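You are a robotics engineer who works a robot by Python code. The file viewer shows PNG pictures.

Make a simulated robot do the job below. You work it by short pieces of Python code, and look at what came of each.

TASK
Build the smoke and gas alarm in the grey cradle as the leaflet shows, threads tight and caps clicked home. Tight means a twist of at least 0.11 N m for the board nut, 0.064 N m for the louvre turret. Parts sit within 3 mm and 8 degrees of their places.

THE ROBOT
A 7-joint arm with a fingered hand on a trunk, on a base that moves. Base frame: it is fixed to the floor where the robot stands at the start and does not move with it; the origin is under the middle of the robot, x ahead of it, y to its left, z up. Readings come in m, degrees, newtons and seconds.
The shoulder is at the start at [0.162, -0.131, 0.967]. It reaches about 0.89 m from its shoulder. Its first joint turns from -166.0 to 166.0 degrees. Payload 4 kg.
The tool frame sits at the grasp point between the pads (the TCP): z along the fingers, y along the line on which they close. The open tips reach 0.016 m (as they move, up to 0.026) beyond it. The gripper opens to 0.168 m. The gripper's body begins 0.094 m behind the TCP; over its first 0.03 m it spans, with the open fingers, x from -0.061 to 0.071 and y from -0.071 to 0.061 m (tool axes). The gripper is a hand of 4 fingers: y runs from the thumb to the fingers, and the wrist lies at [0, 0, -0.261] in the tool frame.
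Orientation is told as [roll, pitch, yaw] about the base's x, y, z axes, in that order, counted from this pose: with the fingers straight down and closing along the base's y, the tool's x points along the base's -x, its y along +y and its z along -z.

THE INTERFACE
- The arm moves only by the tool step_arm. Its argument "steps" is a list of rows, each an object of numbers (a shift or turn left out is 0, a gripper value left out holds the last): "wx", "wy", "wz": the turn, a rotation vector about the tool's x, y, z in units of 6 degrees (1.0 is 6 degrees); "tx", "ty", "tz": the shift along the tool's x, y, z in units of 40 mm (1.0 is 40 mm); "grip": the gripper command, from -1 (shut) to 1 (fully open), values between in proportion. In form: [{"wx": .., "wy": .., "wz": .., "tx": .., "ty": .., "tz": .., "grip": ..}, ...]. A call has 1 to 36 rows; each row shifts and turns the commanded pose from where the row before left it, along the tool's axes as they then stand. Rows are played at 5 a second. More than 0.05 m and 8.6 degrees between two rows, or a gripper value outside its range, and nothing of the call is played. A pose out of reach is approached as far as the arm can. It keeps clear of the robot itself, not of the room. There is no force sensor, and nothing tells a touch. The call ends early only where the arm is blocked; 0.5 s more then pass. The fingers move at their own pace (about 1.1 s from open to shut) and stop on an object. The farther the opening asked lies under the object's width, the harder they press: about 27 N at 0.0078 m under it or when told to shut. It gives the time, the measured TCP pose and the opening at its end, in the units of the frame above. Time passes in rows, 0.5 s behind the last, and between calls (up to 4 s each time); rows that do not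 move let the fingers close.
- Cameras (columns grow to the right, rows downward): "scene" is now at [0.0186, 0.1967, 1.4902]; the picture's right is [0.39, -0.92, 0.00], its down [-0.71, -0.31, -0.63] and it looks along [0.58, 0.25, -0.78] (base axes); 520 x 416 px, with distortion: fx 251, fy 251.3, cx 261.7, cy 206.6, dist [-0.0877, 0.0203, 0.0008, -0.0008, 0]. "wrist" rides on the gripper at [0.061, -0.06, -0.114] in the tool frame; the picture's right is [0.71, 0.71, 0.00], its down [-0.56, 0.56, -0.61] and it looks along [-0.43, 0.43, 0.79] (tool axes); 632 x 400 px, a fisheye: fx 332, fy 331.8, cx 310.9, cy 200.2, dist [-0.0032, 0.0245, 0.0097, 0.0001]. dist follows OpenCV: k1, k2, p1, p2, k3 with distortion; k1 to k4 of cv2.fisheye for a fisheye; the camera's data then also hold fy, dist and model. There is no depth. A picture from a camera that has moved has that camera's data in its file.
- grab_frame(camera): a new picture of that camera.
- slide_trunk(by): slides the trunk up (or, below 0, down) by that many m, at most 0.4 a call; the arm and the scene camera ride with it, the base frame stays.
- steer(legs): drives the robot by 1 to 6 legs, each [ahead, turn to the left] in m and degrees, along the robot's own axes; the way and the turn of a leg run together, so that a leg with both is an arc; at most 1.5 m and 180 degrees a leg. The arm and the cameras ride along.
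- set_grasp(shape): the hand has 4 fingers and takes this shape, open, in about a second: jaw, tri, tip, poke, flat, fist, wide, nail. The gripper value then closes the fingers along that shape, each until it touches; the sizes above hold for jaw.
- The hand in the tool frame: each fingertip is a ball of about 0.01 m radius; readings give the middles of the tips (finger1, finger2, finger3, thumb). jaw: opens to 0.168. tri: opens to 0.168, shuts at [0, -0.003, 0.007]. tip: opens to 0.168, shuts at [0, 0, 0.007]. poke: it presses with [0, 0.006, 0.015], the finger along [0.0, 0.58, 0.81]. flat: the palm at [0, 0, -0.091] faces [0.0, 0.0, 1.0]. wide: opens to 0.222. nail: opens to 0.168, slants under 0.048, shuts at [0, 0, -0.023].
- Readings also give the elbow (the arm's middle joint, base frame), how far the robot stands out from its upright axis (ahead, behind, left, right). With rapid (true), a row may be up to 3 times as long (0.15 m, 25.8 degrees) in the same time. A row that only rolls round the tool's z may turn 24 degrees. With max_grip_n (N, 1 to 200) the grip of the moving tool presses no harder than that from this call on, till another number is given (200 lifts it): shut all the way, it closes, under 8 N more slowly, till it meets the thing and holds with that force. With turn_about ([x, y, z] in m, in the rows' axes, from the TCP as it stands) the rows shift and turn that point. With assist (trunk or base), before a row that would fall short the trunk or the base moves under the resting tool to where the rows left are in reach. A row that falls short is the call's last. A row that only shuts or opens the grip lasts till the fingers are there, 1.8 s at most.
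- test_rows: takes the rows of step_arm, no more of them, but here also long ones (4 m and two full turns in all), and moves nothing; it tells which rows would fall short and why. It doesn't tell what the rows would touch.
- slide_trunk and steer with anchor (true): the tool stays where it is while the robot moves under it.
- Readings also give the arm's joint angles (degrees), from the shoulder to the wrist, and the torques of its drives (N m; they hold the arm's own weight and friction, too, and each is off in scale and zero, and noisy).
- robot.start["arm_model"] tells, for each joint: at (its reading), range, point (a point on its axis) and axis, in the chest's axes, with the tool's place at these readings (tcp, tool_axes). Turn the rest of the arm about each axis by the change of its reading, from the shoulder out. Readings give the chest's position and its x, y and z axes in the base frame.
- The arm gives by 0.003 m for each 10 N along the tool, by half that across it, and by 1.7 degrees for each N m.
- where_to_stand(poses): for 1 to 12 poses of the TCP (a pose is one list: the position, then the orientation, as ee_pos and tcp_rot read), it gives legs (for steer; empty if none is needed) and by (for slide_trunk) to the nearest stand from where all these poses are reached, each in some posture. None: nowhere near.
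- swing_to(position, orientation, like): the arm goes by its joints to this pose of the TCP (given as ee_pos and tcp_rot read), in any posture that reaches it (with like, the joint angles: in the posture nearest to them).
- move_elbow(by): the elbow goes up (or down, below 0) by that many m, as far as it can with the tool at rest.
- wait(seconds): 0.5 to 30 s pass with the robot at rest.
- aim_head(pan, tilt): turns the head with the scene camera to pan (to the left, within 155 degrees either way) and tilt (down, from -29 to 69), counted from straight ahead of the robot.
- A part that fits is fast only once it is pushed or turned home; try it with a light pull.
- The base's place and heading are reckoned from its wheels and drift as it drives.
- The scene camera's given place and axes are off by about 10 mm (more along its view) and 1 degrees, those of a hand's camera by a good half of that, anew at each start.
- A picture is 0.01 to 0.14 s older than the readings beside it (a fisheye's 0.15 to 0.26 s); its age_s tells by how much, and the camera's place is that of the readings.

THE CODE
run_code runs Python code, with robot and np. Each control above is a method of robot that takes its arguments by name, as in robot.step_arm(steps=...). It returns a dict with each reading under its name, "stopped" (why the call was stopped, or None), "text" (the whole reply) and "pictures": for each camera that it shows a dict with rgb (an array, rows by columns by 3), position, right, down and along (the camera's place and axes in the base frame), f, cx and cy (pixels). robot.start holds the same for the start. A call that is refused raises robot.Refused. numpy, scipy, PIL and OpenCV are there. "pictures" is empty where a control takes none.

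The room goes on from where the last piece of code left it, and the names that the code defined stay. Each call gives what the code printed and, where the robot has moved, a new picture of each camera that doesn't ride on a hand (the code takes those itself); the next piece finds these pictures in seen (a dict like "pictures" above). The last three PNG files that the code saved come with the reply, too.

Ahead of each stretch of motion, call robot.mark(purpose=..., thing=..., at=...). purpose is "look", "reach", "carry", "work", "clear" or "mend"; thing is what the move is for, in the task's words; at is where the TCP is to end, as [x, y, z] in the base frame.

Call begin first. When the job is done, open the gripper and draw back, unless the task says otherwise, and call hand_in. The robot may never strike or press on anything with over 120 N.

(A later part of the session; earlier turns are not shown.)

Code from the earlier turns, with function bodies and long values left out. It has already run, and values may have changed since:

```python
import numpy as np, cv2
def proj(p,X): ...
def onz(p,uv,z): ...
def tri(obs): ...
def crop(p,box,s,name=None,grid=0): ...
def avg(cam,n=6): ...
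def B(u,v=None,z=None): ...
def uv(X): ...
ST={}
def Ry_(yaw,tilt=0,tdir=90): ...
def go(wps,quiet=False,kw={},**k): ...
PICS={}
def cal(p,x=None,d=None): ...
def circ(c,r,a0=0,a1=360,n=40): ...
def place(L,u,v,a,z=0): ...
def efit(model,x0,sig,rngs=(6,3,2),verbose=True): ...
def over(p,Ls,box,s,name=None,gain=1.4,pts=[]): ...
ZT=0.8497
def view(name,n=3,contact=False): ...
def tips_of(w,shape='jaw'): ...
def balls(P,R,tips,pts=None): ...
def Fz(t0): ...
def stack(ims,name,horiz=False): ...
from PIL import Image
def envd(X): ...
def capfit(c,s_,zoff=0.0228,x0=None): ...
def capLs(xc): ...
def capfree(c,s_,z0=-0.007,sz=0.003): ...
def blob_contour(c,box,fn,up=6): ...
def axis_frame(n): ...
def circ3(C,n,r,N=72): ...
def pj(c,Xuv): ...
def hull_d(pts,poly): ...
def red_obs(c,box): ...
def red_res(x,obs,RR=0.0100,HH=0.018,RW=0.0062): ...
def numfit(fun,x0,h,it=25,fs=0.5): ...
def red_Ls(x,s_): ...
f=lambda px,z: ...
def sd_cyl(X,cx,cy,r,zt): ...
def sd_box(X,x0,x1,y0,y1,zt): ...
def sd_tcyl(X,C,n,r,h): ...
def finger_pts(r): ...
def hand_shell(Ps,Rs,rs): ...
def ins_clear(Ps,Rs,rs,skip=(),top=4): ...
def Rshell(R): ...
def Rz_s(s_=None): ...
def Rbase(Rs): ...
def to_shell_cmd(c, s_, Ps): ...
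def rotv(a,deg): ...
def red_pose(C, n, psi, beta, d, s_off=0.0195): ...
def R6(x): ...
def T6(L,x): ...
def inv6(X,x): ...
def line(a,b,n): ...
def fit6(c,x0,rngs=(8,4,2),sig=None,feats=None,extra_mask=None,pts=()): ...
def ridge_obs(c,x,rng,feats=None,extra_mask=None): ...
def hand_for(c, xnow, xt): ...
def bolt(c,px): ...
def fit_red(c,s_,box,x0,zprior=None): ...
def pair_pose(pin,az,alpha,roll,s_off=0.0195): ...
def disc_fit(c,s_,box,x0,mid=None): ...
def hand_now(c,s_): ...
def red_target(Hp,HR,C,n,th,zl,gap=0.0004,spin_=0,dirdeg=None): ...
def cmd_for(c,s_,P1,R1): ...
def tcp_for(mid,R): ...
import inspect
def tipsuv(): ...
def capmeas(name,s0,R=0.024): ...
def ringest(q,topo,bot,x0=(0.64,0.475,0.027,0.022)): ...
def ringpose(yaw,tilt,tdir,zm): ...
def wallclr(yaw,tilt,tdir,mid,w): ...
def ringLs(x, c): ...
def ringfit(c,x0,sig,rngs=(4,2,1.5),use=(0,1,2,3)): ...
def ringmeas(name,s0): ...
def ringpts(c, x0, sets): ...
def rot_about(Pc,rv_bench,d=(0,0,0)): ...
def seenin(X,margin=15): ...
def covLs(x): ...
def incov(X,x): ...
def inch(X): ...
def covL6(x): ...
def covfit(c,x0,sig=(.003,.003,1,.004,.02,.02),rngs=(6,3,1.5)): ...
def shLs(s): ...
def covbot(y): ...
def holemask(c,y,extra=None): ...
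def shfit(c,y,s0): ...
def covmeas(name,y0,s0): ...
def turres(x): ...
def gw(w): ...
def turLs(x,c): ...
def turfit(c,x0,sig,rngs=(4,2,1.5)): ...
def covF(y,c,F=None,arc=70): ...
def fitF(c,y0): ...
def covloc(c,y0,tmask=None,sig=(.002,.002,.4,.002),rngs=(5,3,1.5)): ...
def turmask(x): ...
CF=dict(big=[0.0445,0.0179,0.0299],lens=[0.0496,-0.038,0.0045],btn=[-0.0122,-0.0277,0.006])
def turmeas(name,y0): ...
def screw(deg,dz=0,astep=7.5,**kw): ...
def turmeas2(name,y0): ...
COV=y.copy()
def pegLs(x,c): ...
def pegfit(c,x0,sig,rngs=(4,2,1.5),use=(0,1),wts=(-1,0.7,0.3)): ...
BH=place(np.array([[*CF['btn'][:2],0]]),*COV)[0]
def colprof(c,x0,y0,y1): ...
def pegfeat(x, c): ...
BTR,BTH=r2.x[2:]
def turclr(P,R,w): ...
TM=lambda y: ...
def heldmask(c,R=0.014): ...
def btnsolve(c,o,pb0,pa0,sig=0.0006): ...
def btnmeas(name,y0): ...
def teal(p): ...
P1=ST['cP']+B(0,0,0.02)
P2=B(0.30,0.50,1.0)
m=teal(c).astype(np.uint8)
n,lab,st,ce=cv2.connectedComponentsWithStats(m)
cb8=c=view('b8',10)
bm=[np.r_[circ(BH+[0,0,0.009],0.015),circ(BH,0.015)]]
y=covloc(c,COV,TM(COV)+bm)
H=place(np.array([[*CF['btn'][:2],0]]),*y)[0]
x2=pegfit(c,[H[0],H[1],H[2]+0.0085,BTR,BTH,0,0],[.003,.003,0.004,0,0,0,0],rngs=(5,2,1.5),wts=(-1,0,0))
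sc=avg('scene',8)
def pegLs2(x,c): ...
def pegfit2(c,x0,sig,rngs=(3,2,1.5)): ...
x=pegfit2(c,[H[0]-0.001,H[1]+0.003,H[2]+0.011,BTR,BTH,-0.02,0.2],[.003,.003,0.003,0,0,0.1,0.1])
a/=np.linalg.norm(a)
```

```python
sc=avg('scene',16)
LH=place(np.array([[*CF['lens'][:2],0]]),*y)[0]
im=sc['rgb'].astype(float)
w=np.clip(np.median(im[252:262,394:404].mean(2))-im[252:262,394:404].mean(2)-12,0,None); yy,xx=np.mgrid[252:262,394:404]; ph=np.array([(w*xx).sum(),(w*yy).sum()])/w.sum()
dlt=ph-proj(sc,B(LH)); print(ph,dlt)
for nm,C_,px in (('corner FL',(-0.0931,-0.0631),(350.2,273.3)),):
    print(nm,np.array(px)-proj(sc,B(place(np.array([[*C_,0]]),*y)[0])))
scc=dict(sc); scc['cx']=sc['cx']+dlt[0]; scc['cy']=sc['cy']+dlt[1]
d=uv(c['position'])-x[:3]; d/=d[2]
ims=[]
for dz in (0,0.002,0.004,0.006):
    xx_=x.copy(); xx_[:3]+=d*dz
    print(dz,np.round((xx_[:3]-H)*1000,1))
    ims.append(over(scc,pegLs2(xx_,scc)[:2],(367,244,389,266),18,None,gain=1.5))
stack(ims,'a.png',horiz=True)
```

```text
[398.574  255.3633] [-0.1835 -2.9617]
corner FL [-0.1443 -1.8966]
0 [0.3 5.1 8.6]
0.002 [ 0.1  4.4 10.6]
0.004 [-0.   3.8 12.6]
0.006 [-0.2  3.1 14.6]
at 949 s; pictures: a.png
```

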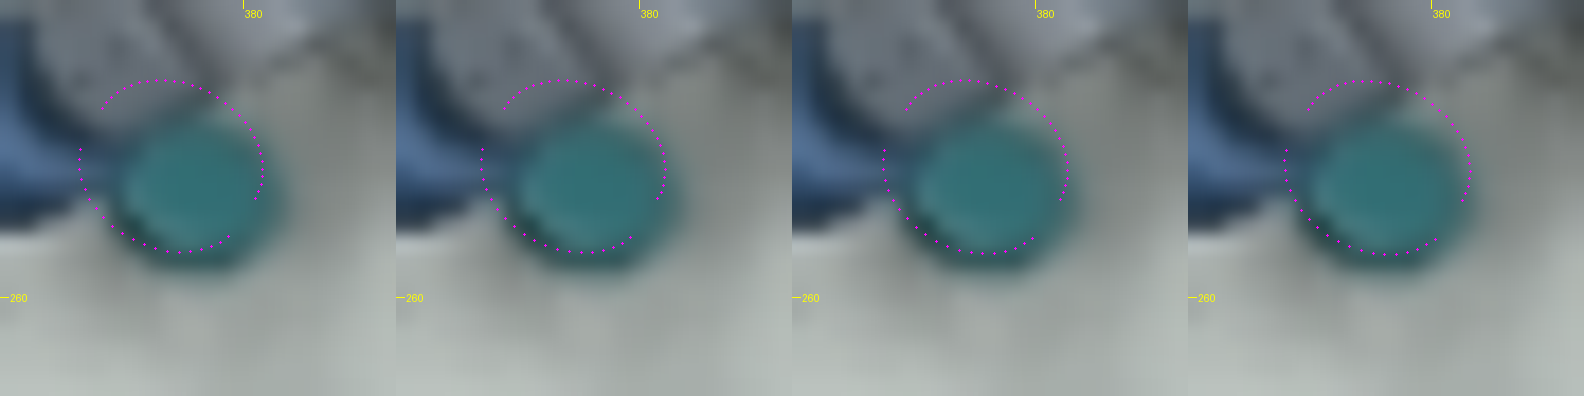

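```python
Rv=Ry_(338)
Hc=np.array([0.2860,0.4735,0.8975])
Ph=B(Hc+[0,0.002,0.0415])
robot.mark(purpose='mend',thing='teal button',at=[float(v) for v in Ph])
go([dict(P=B(0.289,0.479,0.965),R=Rv,g=-1,step=0.02),dict(P=Ph,R=Rv,g=-1,step=0.012)],kw=dict(settle=2,max_grip_n=10))
c=view('b9',6); print(np.round(c['tips']*1000,1).tolist())
y=covloc(c,y,TM(y)+bm)
H=place(np.array([[*CF['btn'][:2],0]]),*y)[0]; T=uv(c['tP']+c['tips']@c['tR'].T); print('tips - hole',np.round((T.mean(0)-H)*1000,1))
t0=np.array(ST['r']['joint torques'])
over(c,covF(y,c),(0,0,632,400),2.4,'a.png')
```

```text
t 951.3 uvz [0.2871 0.4759 0.9365] rot [0.0, -0.3, -22.1] w 0.0538 wide stop None
  q [15.8, 118.8, -4.7, 138.9, -0.4, 45.6, -139.4] tq [0.23, -0.06, -6.49, -3.88, 0.16, 0.15, -0.04] chestz 1.1066 base [0.0956 0.3656] 62.7
  err uvz mm [ 1.1  0.4 -2.5] deg [ 0.12 -0.28 -0.1 ]
[[37.2, 0.2, 6.2], [0.7, 39.2, 7.4], [-42.2, -0.1, 7.2], [0.3, -33.4, 7.3]]
fit [ 0.2975  0.5    -0.344   0.8999] n 30 med 0.06 inl 1.0
tips - hole [ 1.6  5.5 31.3]
at 953 s; pictures: scene, a.png
```

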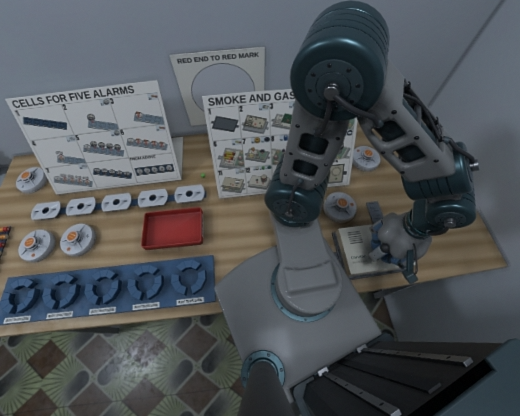

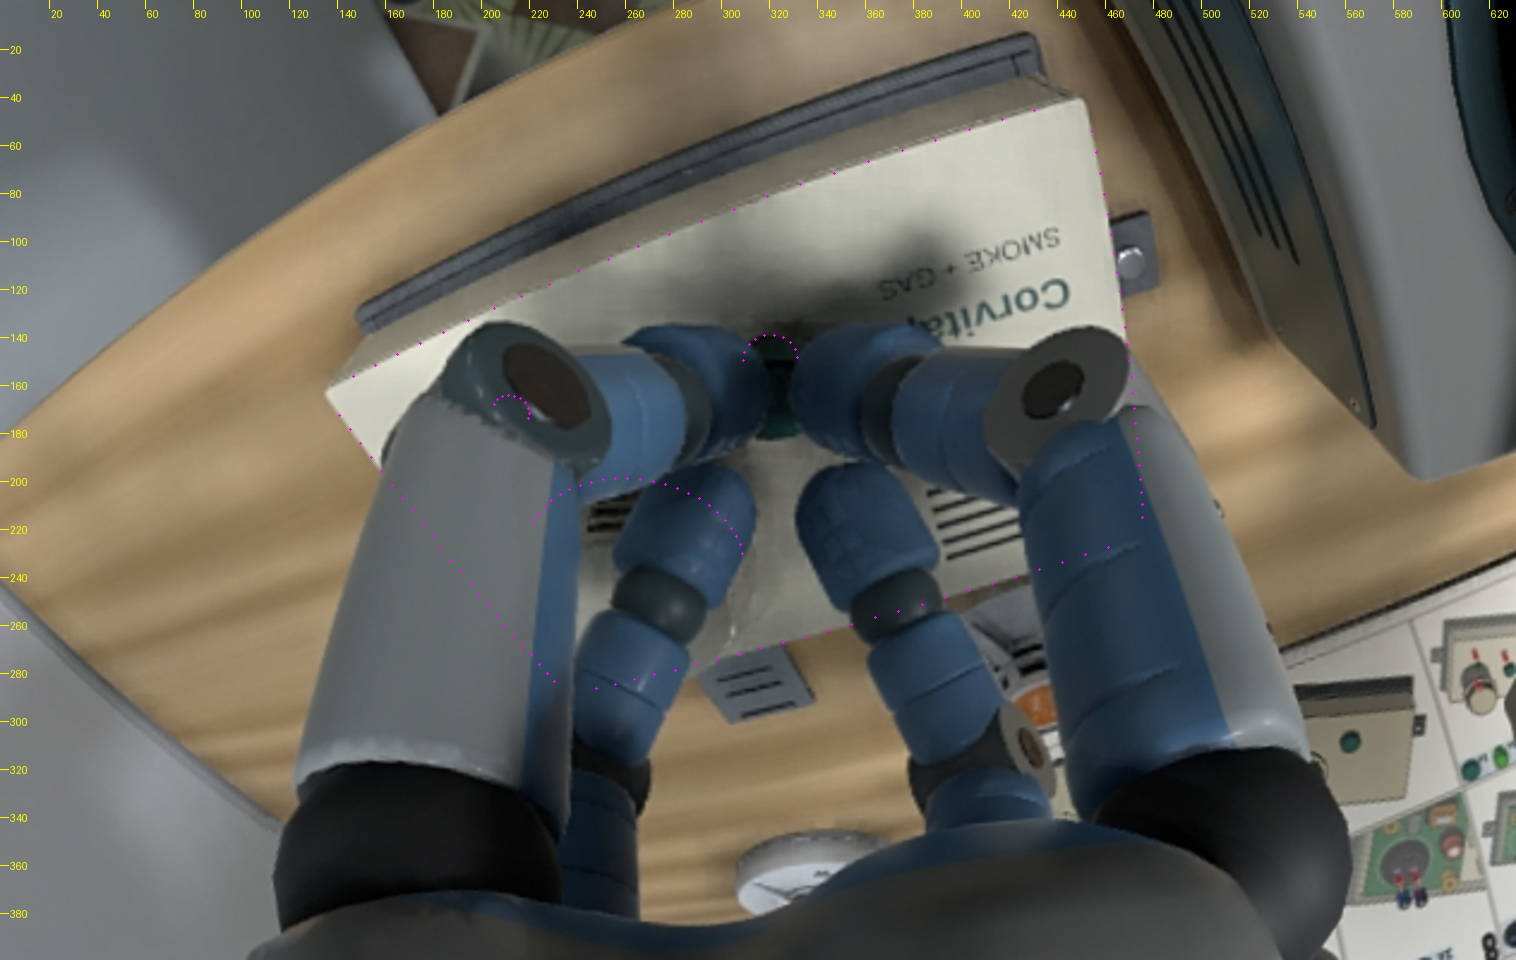

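```python
go([dict(P=ST['cP']+B(-0.001,-0.0015,-0.002),R=ST['cR'],g=-1,step=0.002)],kw=dict(settle=1),quiet=True)
def tipsover(name,y0,key='btn',bm=bm):
    c=view(name,6); print(np.round(c['tips']*1000,1).tolist())
    y=covloc(c,y0,TM(y0)+bm)
    H=place(np.array([[*CF[key][:2],0]]),*y)[0]; T=uv(c['tP']+c['tips']@c['tR'].T); print('tips - hole',np.round((T.mean(0)-H)*1000,1),'Fz',Fz(t0))
    stack([over(c,pegLs([H[0],H[1],H[2]+0.0083,BTR,BTH,0,0],c),(280,120,370,210),9,None,gain=3.5),crop(np.clip((c['rgb']/255.)**0.6*255*2.4,0,255),(280,120,370,210),9)],'a.png',horiz=True)
    return c,y
c,y=tipsover('b10',y)
```

```text
err uvz mm [ 1.   1.9 -3.1] deg [ 0.17 -0.15 -0.1 ]
[[10.1, -0.9, 8.7], [0.0, 10.0, 7.7], [-10.0, -0.1, 8.5], [0.5, -9.5, 8.4]]
fit [ 0.2975  0.5    -0.3328  0.8991] n 46 med 0.06 inl 1.0
tips - hole [-0.1  2.3 28.8] Fz [-0.6  0.1 -1.6]
at 954 s; pictures: scene, a.png
```

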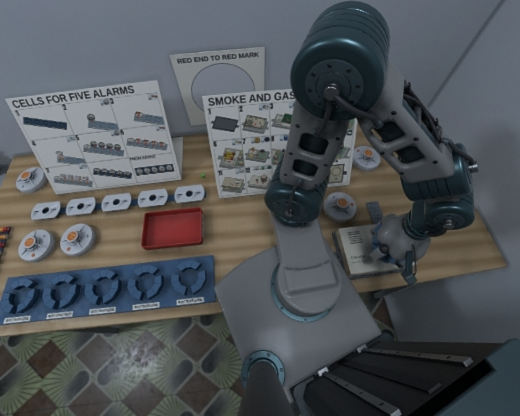

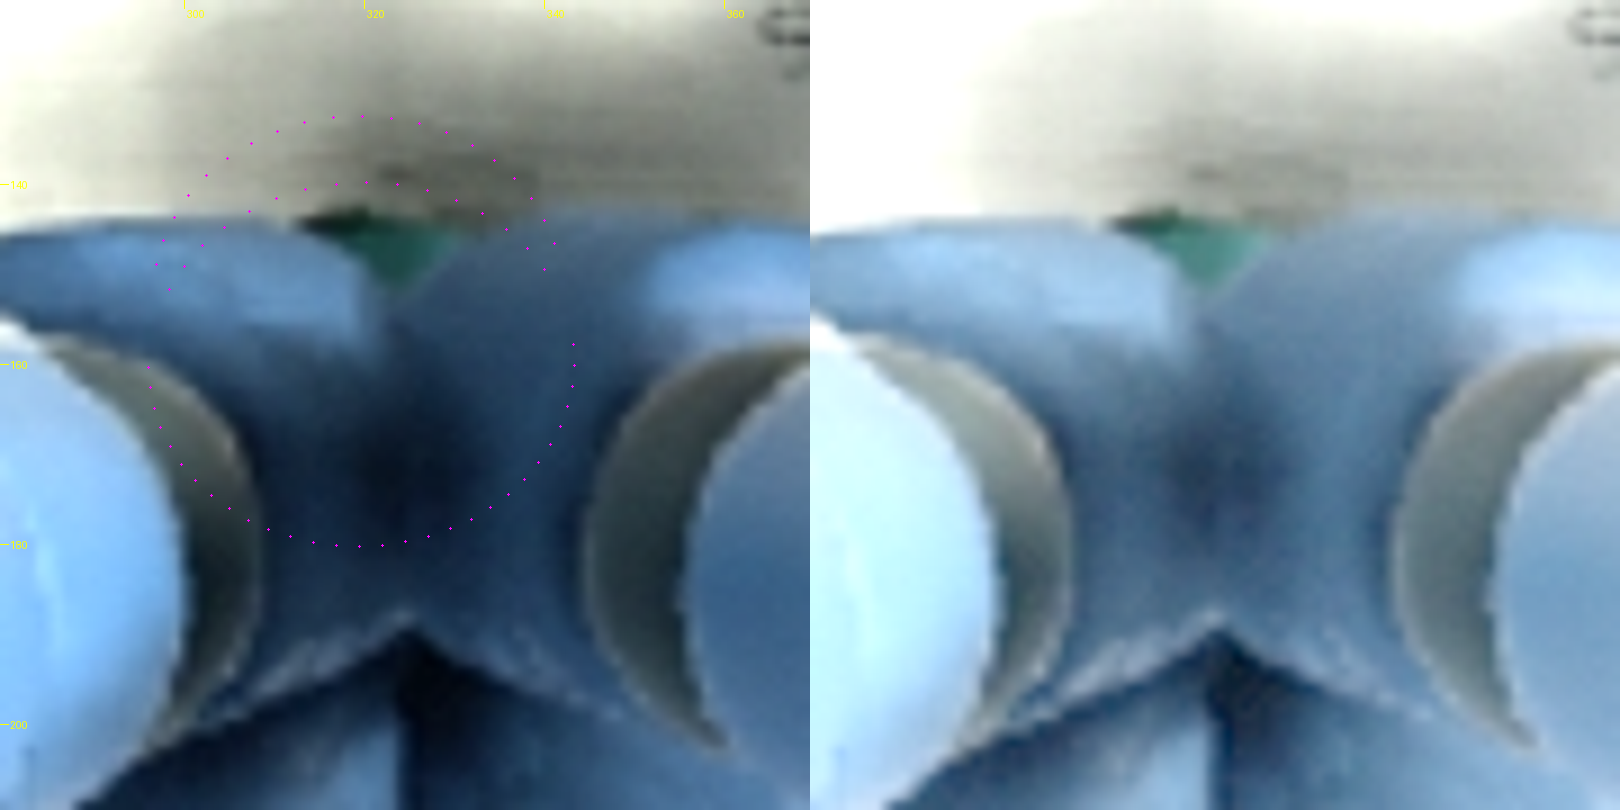

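```python
t0=np.array(ST['r']['joint torques'])
P1=ST['cP']+B(0,-0.0005,-0.004); P2=ST['cP']+B(0,-0.003,-0.008)
robot.mark(purpose='work',thing='teal button',at=[float(v) for v in P2])
go([dict(P=P1,R=ST['cR'],g=-1,step=0.002),dict(P=P2,R=ST['cR'],g=-1,step=0.0015)],kw=dict(settle=2),quiet=True)
c,y=tipsover('b11',y)
```

```text
err uvz mm [ 0.2  1.1 -0.5] deg [ 0.12 -0.28  0.  ]
[[10.1, -0.9, 8.7], [0.0, 11.3, 7.7], [-9.9, 0.1, 8.8], [0.5, -9.5, 8.4]]
fit [ 0.297   0.4998 -0.4276  0.8983] n 44 med 0.09 inl 1.0
tips - hole [ 0.3 -0.4 22.4] Fz [0.8 0.9 3.9]
at 956 s; pictures: scene, a.png
```

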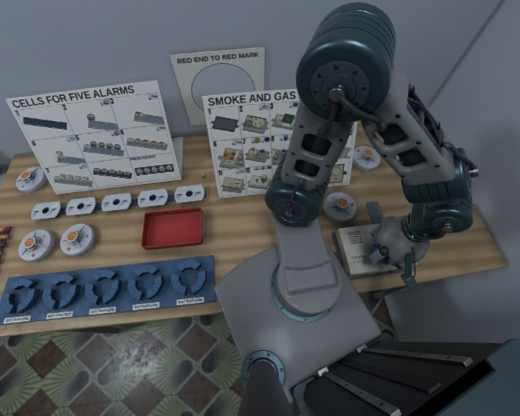

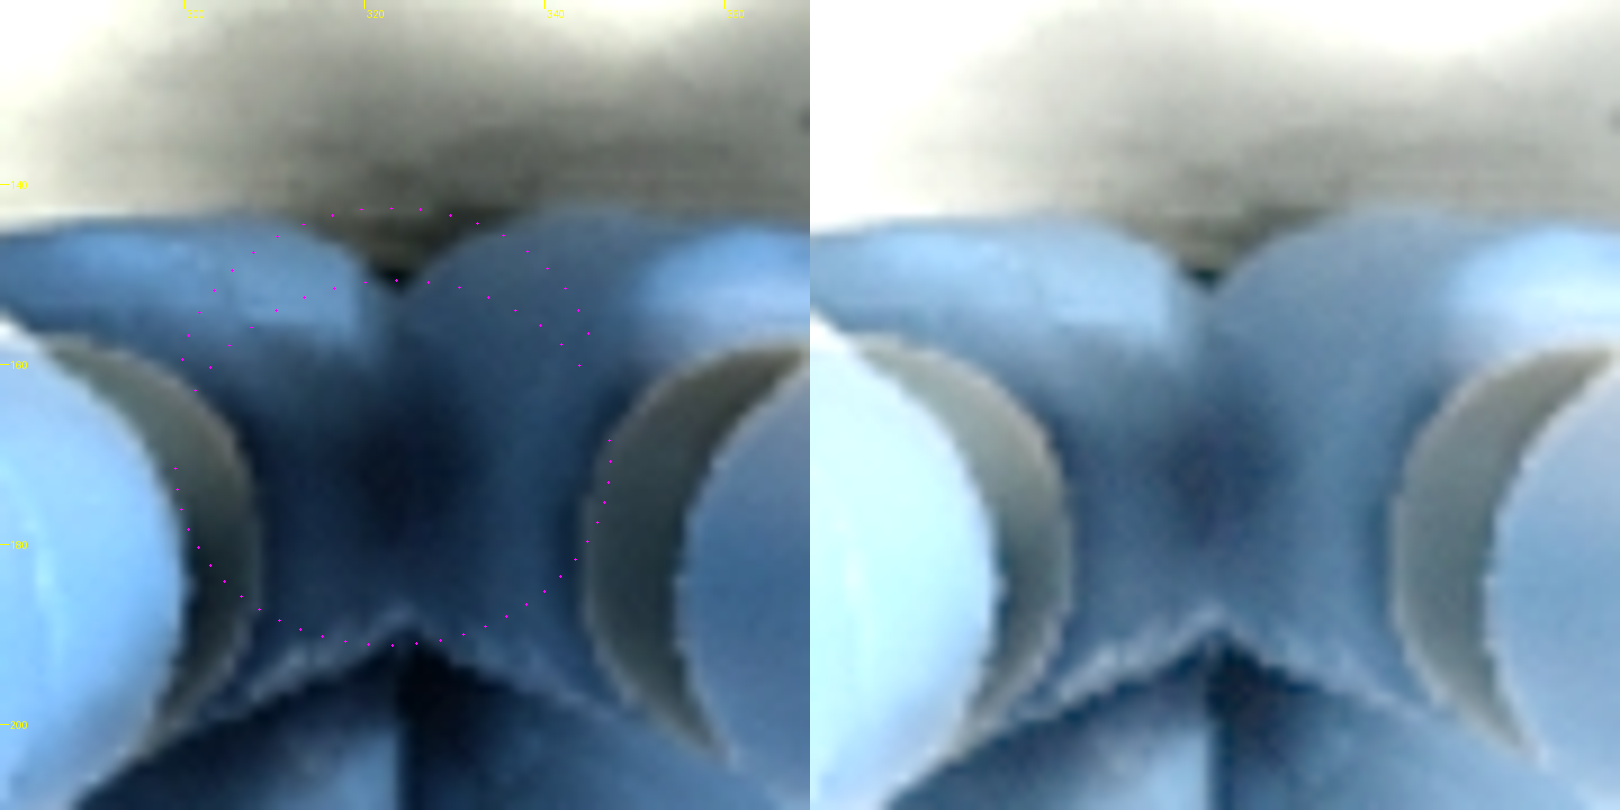

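```python
P2=ST['cP']+B(0,-0.001,-0.005)
go([dict(P=P2,R=ST['cR'],g=-1,step=0.0015)],kw=dict(settle=2),quiet=True)
c,y=tipsover('b12',y)
```

```text
err uvz mm [1.3 1.3 0.1] deg [ 0.55 -0.53  0.2 ]
[[10.1, -0.9, 8.7], [0.0, 11.3, 7.7], [-10.4, 0.2, 7.9], [0.5, -9.5, 8.4]]
fit [ 0.2979  0.4996 -0.483   0.8968] n 40 med 0.09 inl 0.97
tips - hole [ 0.1 -0.8 19.8] Fz [ 0.3  4.  12.3]
at 957 s; pictures: scene, a.png
```

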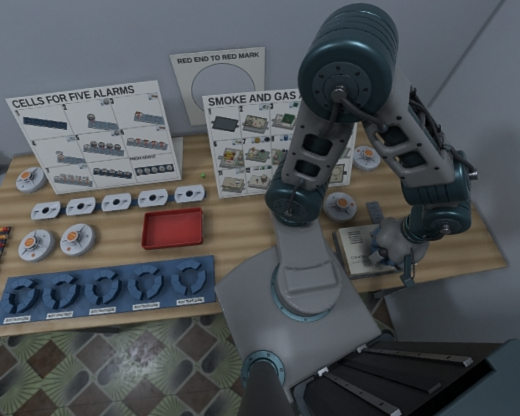

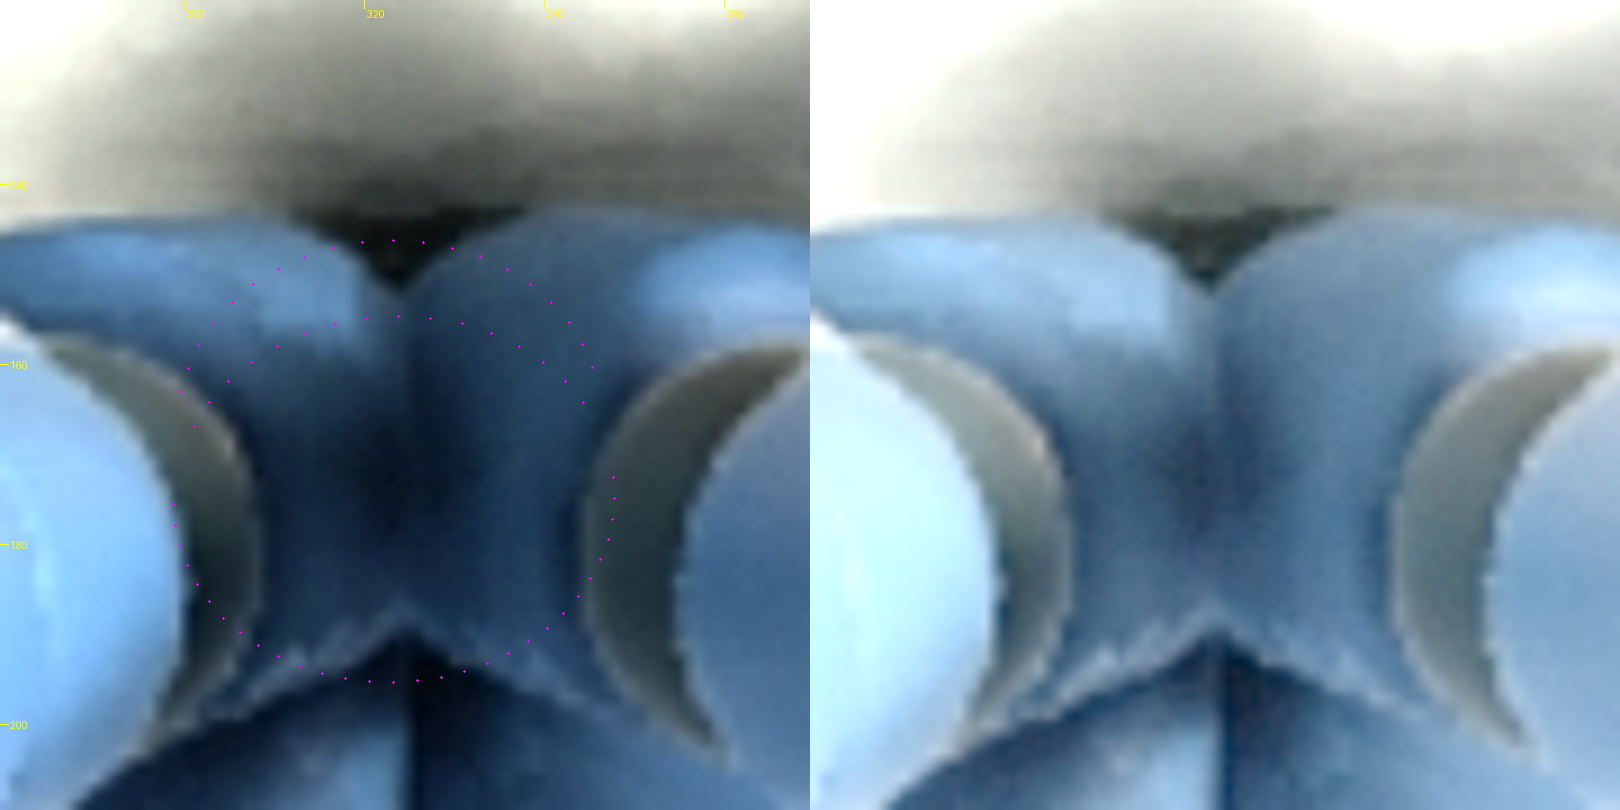

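```python
P2=ST['cP']+B(0,0.0007,-0.005)
go([dict(P=P2,R=ST['cR'],g=-1,step=0.003)],kw=dict(settle=1),quiet=True)
c,y=tipsover('b13',y)
robot.mark(purpose='clear',thing='teal button',at=[float(v) for v in B(0.275,0.50,0.975)])
P3=ST['cP']+B(0,0,0.013)
go([dict(P=P3,R=ST['cR'],g=-1,step=0.006),dict(P=P3+B(0,0,0.004),R=ST['cR'],g=gw(0.03),step=0.004),dict(P=P3+B(0,0,0.016),R=ST['cR'],g=gw(0.07),step=0.008)],kw=dict(settle=2,max_grip_n=200),quiet=True)
c=view('b14',8); print(np.round(c['tips']*1000,1).tolist())
y=covloc(c,y,TM(y)+bm); H=place(np.array([[*CF['btn'][:2],0]]),*y)[0]
x=pegfit2(c,[H[0],H[1],H[2]+0.0085,BTR,BTH,0,0],[.003,.003,0.003,0,0,0.1,0.1])
print('top - hole',np.round((x[:3]-H)*1000,1),np.round(np.degrees(x[5:]),1))
px=proj(c,B(H)); bx=(int(px[0])-40,int(px[1])-35,int(px[0])+40,int(px[1])+45)
stack([over(c,pegLs2([H[0],H[1],H[2]+0.0083,BTR,BTH,0,0],c),bx,10,None,gain=2),crop(np.clip(c['rgb']*2,0,255),bx,10)],'a.png',horiz=True)
```

```text
err uvz mm [1.1 1.2 5. ] deg [ 0.41 -0.7   0.2 ]
[[10.1, -0.9, 8.7], [0.0, 11.3, 7.7], [-10.4, 0.2, 7.9], [0.5, -9.5, 8.4]]
fit [ 0.2988  0.5002 -0.2848  0.8971] n 41 med 0.1 inl 0.98
tips - hole [-0.1 -0.6 19. ] Fz [-0.6  5.5 28.9]
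  err uvz mm [ 0.7  0.9 -3.1] deg [ 0.17 -0.15  0.  ]
[[44.5, 0.6, 7.1], [0.1, 44.5, 6.9], [-44.4, -0.9, 7.1], [-0.1, -44.9, 6.8]]
fit [ 0.2988  0.5004 -0.2436  0.898 ] n 28 med 0.08 inl 1.0
fit [ 0.2881  0.4756  0.9012  0.0121  0.0083  0.0925 -0.0446] n 59 med 0.25 inl 0.92
top - hole [1.6 2.9 3.2] [ 5.3 -2.6]
at 960 s; pictures: scene, a.png
```

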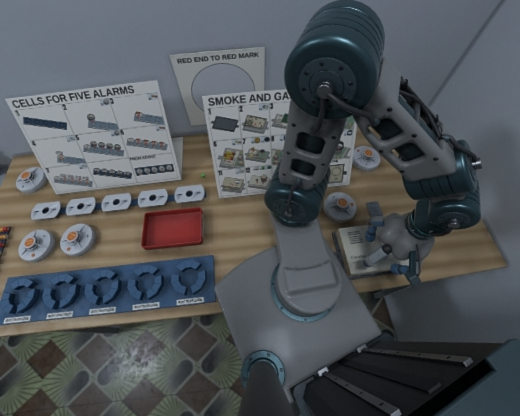

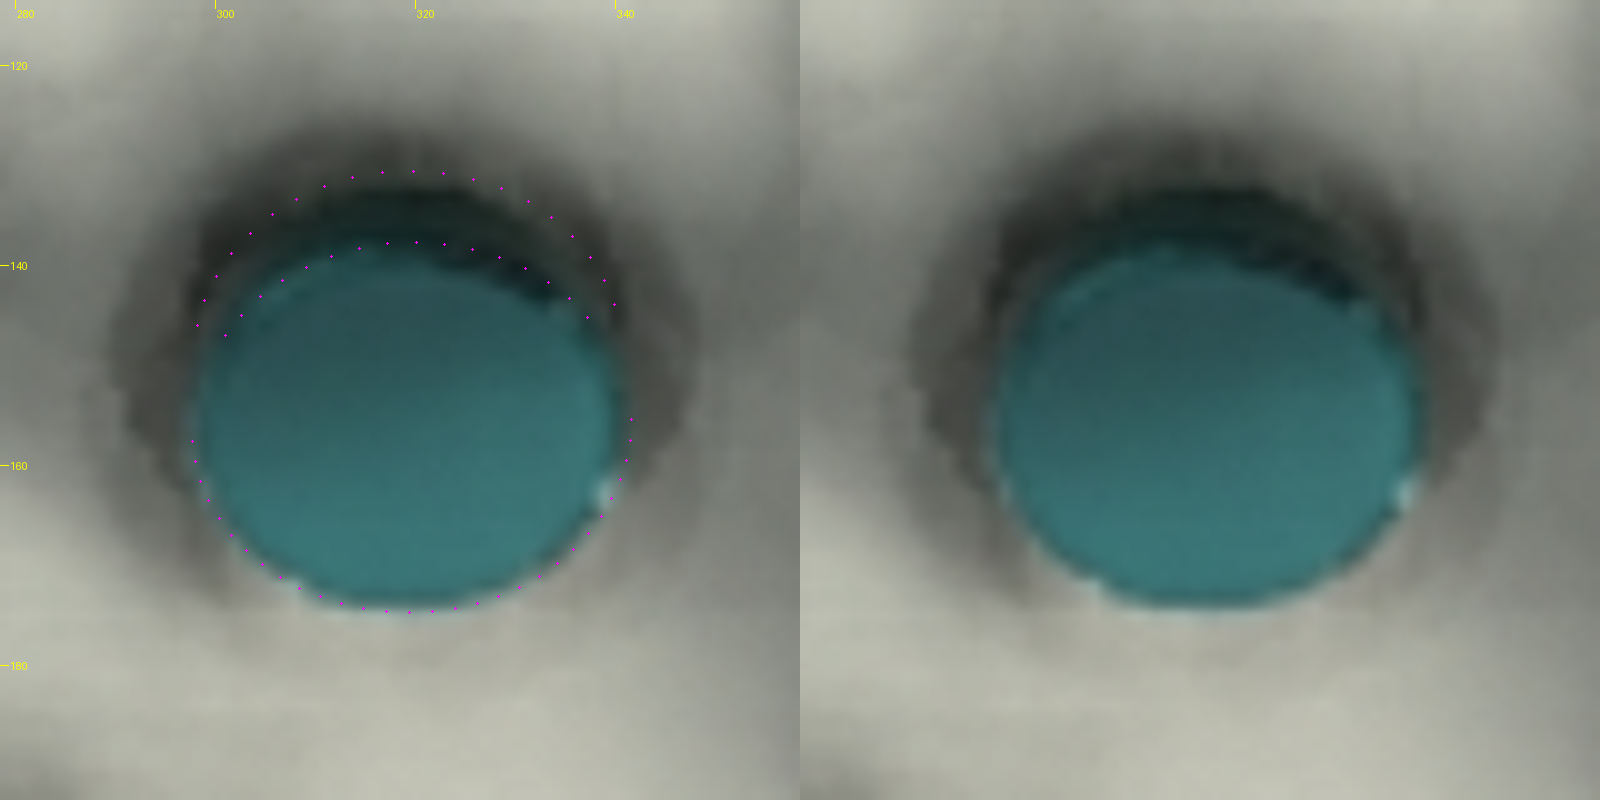

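```python
COV=y.copy()
X=B(-0.1704,0.8169,ZT+0.006)
L=seenin(X,8); print([(t[1],t[0],t[3]) for t in L[:40]])
ims=[]
ks=['d36','d35','back1','nut1b','nut1c','nut1a','c2c','c2g','leaf1','d34','d33','d32']
for k in ks:
    if k not in PICS: continue
    q=cal(PICS[k]); Xk=X if PICS[k]['r']['time_s']>600 else B(-0.1595,0.8254,ZT+0.006)
    px=proj(q,Xk); d=np.linalg.norm(X-q['position']); hw=int(0.035/d*332)
    print(k,np.round(px),uv(q['position']))
    x0_=int(np.clip(px[0]-hw,0,632-2*hw)); y0_=int(np.clip(px[1]-hw,0,400-2*hw))
    ims.append(crop(np.clip(q['rgb']*1.4,0,255),(x0_,y0_,x0_+2*hw,y0_+2*hw),400/(2*hw),grid=10).resize((400,400)))
W=Image.new('RGB',(1600,1200))
for i,im in enumerate(ims): W.paste(im,(400*(i%4),400*(i//4)))
W.save('a.png')
crop(np.clip(cal(PICS['d35'])['rgb']*1.4,0,255),(0,0,632,400),2.2,'b.png',grid=20)
```

```text
[('d36', 0.141, 687.8), ('d35', 0.16, 683.8), ('back1', 0.269, 271.8), ('nut1b', 0.274, 86.6), ('nut1c', 0.286, 89.9), ('c2c', 0.286, 470.6), ('c2d', 0.287, 472.4), ('c2g', 0.288, 478.3), ('c2h', 0.288, 480.4), ('c2e', 0.293, 473.8), ('c2f', 0.293, 476.8), ('nut1a', 0.294, 85.2), ('c2b', 0.295, 469.6), ('c2i', 0.295, 481.7), ('c2a', 0.304, 468.4), ('leaf1', 0.37, 18.7), ('shell3', 0.427, 27.9), ('shell2', 0.434, 26.7), ('shell4', 0.438, 31.2), ('d42', 0.588, 709.7), ('d41', 0.589, 706.3), ('d40', 0.591, 703.8), ('d43', 0.594, 711.6), ('d39', 0.595, 699.9), ('d38', 0.596, 697.7), ('d37', 0.599, 695.8), ('c1g', 0.611, 463.3), ('c1e', 0.613, 455.8), ('c1d', 0.616, 453.9), ('c1f', 0.616, 459.5), ('nut1z1', 0.617, 119.8), ('nut1G', 0.619, 131.8), ('nut1Jg', 0.619, 157.5), ('nut1Ig', 0.62, 142.0), ('nut1I', 0.62, 143.3), ('nut1J', 0.62, 159.4), ('nut1u2', 0.621, 103.9), ('nut1A', 0.621, 120.9), ('nut1B', 0.621, 120.9), ('nut1H', 0.621, 133.2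)]
d36 [273.  77.] [-0.1852  0.7772  0.99  ]
d35 [285.  62.] [-0.1812  0.7789  1.0103]
back1 [318. 105.] [-0.3326  0.7223  1.049 ]
nut1b [379. 337.] [-0.1027  0.5849  0.9849]
nut1c [376. 314.] [-0.1029  0.5838  1.0079]
nut1a [374. 300.] [-0.1028  0.5846  1.0231]
c2c [600. 250.] [-0.1903  0.5657  0.9912]
c2g [589. 259.] [-0.1914  0.5618  0.9876]
leaf1 [432.  93.] [-0.0278  0.6014  1.1207]
d34 [302. 222.] [-0.1761  0.6261  1.0719]
d33 [ 743. -483.] [0.2459 0.5175 1.0854]
d32 [ 853. -578.] [0.2535 0.5097 1.0232]
at 960 s; pictures: a.png, b.png
```

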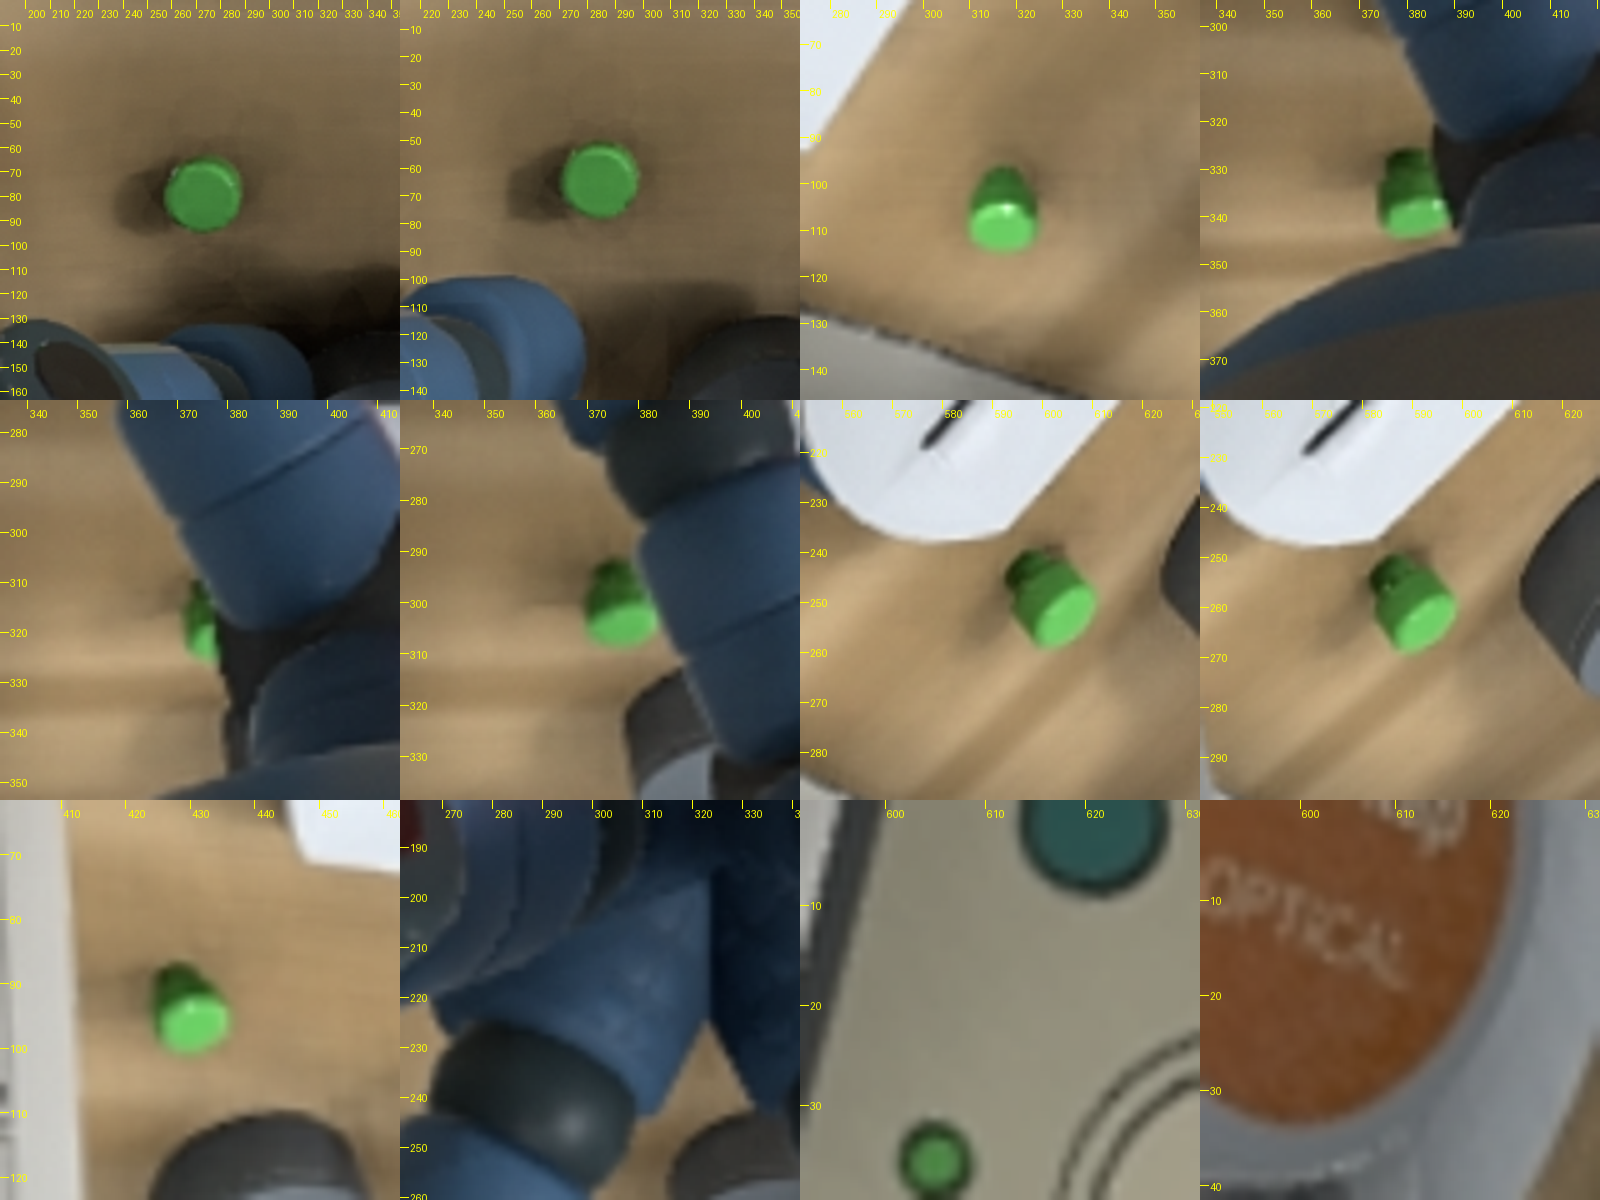

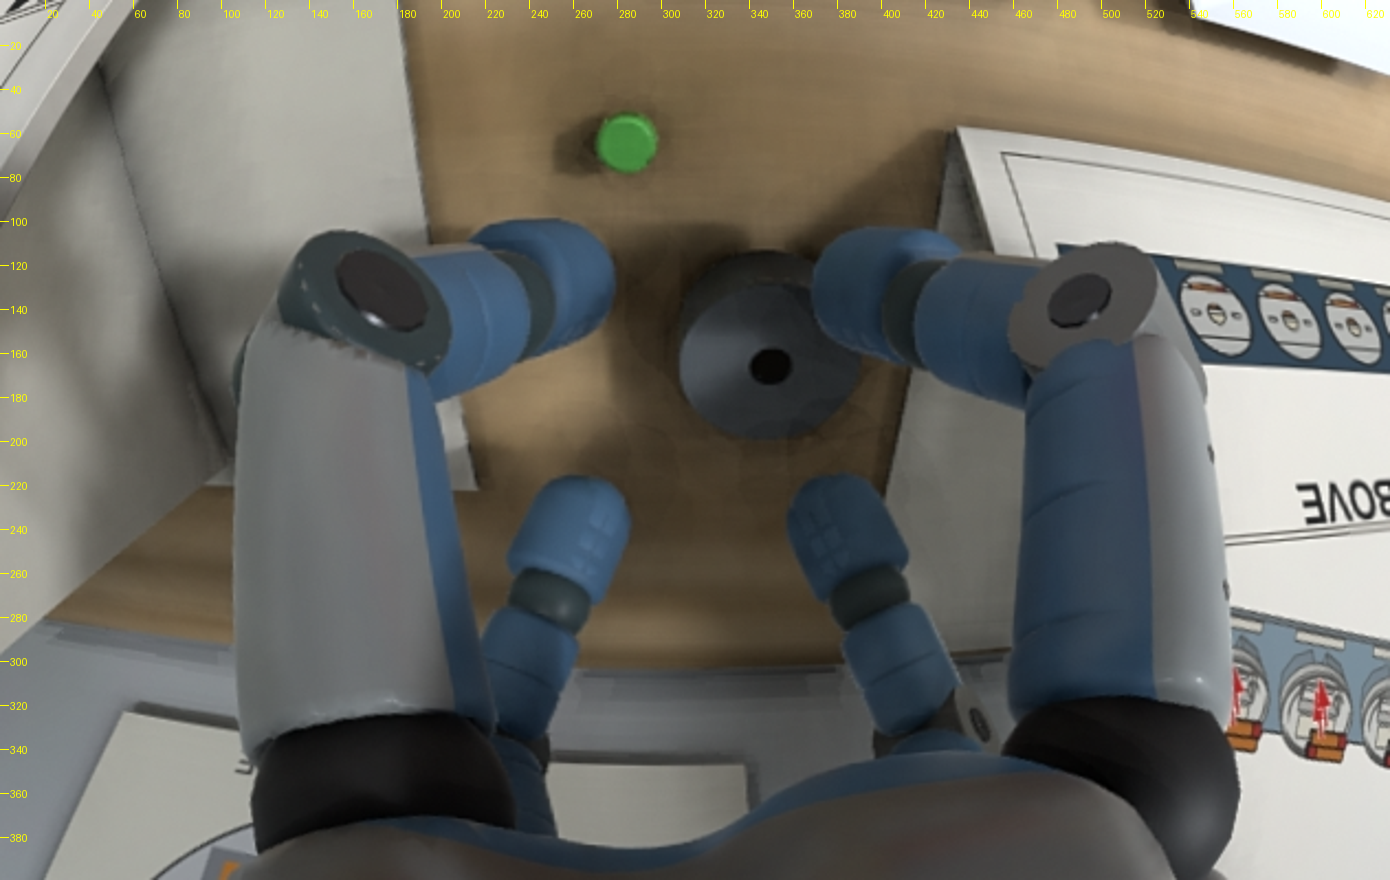

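```python
X,e=tri([(cal(PICS['leaf1']),(448,71)),(cal(PICS['c2c']),(591,235.3)),(cal(PICS['c2g']),(584,246))]); print('plate corner',uv(X),e)
X,e=tri([(cal(PICS['leaf1']),(430.6,96)),(cal(PICS['c2c']),(603,253.3)),(cal(PICS['c2g']),(592.6,263.3))]); print('lens top',uv(X),e)
q=cal(PICS['d35']); print(uv(onz(q,np.array([(545,9),(631,33)]),ZT+0.012)))
print('L1 foot',uv(onz(q,np.array([(183,8),(195,95),(216,221)]),ZT+0.002)),'L2',uv(onz(q,np.array([(435,57),(404,222)]),ZT+0.002)))
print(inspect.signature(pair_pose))
def pairP(Pp,yaw,tilt,tdir,s):
    R=Ry_(yaw,tilt,tdir); return B(Pp)-R@np.array([s*0.7071,-s*0.7071,0.007]),R
LZ=np.array([-0.1704,0.8169,ZT+0.0115])
res=[]
for yaw in (330,340,350,360,370,380):
  for a in (0,5,10,15,20):       # lean away from the camera
    for b in (-10,-5,0,5,10):    # sideways lean, + = fingers toward the right
        d=a*np.array([np.cos(np.radians(yaw-270)),np.sin(np.radians(yaw-270))])+b*np.array([np.cos(np.radians(yaw-360)),np.sin(np.radians(yaw-360))])
        P,R=pairP(LZ,yaw,np.hypot(*d),np.degrees(np.arctan2(d[1],d[0])),0.0145)
        X,r,nm=balls(P,R,tips_of(0.026)); D=envd(X)
        res.append((round(min((D['l1']-r).min(),(D['l2']-r).min())*1000,1),yaw,a,b,round((D['l1']-r).min()*1000,1),nm[(D['l1']-r).argmin()],round((D['l2']-r).min()*1000,1),nm[(D['l2']-r).argmin()]))
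for b in (0,5,10):
    print(sorted([t for t in res if t[3]==b],reverse=True)[:8])
print([t for t in res if t[1]==360 and t[3]>=0])
```

```text
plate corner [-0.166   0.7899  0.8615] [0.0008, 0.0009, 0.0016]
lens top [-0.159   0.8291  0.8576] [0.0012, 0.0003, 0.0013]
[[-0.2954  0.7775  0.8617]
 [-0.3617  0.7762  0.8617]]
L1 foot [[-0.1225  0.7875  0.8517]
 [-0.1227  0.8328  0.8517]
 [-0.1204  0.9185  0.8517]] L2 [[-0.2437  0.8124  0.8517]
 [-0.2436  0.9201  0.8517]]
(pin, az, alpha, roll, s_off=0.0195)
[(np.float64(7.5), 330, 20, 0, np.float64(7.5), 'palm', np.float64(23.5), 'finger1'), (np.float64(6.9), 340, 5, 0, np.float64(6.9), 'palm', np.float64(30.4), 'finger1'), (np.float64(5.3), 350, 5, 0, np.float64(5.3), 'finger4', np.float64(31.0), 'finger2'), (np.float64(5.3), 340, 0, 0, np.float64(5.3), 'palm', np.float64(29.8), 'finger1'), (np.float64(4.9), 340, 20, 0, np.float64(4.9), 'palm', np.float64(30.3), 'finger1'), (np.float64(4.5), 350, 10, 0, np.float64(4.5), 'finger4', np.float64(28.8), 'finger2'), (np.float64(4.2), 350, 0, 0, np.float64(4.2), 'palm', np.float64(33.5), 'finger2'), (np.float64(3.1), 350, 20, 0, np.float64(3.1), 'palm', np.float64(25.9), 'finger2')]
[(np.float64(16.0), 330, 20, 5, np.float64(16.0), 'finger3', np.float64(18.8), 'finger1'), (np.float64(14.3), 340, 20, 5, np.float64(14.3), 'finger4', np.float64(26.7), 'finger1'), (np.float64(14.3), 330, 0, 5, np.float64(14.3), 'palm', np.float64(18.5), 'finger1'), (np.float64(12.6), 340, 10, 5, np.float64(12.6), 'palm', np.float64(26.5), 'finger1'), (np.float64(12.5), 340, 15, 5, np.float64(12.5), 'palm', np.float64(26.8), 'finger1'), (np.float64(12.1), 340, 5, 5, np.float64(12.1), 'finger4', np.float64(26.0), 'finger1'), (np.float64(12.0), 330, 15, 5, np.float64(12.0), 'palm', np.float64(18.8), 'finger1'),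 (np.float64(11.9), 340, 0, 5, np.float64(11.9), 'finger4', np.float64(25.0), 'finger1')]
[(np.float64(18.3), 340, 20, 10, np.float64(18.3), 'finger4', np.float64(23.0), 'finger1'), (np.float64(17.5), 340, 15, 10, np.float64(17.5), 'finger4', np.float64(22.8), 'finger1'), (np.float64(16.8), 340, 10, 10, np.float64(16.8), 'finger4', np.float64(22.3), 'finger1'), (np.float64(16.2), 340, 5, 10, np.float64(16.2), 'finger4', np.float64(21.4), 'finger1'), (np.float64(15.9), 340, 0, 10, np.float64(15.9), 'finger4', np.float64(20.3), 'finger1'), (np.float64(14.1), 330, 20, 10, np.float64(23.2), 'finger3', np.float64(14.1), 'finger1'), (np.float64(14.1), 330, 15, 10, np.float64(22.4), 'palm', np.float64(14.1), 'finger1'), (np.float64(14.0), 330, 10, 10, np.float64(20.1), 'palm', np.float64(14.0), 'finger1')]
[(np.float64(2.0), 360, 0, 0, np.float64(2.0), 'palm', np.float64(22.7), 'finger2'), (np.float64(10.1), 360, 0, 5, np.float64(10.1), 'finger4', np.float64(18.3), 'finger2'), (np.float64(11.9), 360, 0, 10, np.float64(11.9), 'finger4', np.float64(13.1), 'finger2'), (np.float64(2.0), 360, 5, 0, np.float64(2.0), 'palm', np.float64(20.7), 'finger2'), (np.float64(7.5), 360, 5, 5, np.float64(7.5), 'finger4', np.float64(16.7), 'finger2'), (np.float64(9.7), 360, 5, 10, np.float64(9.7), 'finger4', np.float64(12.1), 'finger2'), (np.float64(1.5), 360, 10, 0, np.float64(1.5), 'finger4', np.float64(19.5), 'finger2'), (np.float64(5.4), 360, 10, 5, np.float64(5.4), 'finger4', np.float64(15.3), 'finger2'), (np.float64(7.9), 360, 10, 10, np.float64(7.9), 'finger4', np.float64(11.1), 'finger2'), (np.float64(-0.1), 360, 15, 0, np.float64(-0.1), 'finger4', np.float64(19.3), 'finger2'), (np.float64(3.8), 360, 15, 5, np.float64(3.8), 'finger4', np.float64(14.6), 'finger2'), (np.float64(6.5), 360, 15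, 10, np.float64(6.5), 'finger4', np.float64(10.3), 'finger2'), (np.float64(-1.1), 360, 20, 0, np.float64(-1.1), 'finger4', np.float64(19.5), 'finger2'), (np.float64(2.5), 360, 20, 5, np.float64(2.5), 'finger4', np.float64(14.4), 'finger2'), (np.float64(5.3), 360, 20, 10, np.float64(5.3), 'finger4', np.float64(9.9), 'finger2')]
at 960 s; pictures: none, as the robot has not moved
```

```python
LH=place(np.array([[*CF['lens'][:2],0]]),*COV)[0]; TC=place(np.array([[*CF['big'][:2],0]]),*COV)[0]; print(LH,TC)
def pair_tips(s,sf=0.0071):
    rn=s*1.41421; rf=sf*1.41421
    return [[rn,0,.007],[0,rf,.008],[-rf,0,.008],[0,-rn,.007]]
def tdist(X):
    def cy(r,h):
        q=np.c_[np.hypot(X[:,0]-TC[0],X[:,1]-TC[1])-r,X[:,2]-TC[2]-h];return np.linalg.norm(np.maximum(q,0),axis=1)+np.minimum(q.max(1),0)
    return np.minimum(cy(0.028,0.0193),cy(0.034,0.003))
for a in (10,15,20):
    row=[]
    for yaw in (185,200,210,220,230,245,270):
        P,R=pairP(LH+[0,0,0.0095],yaw,a,yaw-270,0.0135)
        cl=[]
        for s_,sf in ((0.0135,0.0071),(0.018,0.018)):
            X,r,nm=balls(P,R,pair_tips(s_,sf)); cl.append(round(float((tdist(X)-r+0.001).min())*1000,1))
        cam=uv(P+R@np.array([0.061,-0.06,-0.114])); vis=[]
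        for Y in circ(LH,0.0045,0,360,12):
            vis.append(tdist(Y+(cam-Y)*np.linspace(0.02,1,60)[:,None]).min())
        row.append((yaw,cl,round(min(vis)*1000,1)))
    print(a,row)
```

```text
[0.3482 0.4622 0.898 ] [0.3434 0.5181 0.898 ]
10 [(185, [10.7, 9.3], np.float64(7.3)), (200, [4.3, 1.7], np.float64(8.0)), (210, [0.6, -2.5], np.float64(9.4)), (220, [-2.3, -4.9], np.float64(11.4)), (230, [-4.0, -7.9], np.float64(14.0)), (245, [-4.8, -10.0], np.float64(15.8)), (270, [-3.0, -6.4], np.float64(17.6))]
15 [(185, [8.8, 7.8], np.float64(4.8)), (200, [2.2, -0.1], np.float64(5.7)), (210, [-1.2, -4.5], np.float64(7.2)), (220, [-4.0, -6.7], np.float64(9.6)), (230, [-5.6, -8.7], np.float64(12.6)), (245, [-6.1, -10.7], np.float64(15.4)), (270, [-3.5, -6.3], np.float64(17.6))]
20 [(185, [6.8, 6.0], np.float64(2.4)), (200, [-0.1, -1.8], np.float64(3.1)), (210, [-2.9, -6.5], np.float64(4.9)), (220, [-5.8, -8.3], np.float64(7.6)), (230, [-7.2, -9.3], np.float64(11.3)), (245, [-7.5, -11.0], np.float64(15.0)), (270, [-3.9, -6.2], np.float64(17.6))]
at 960 s; pictures: none, as the robot has not moved
```

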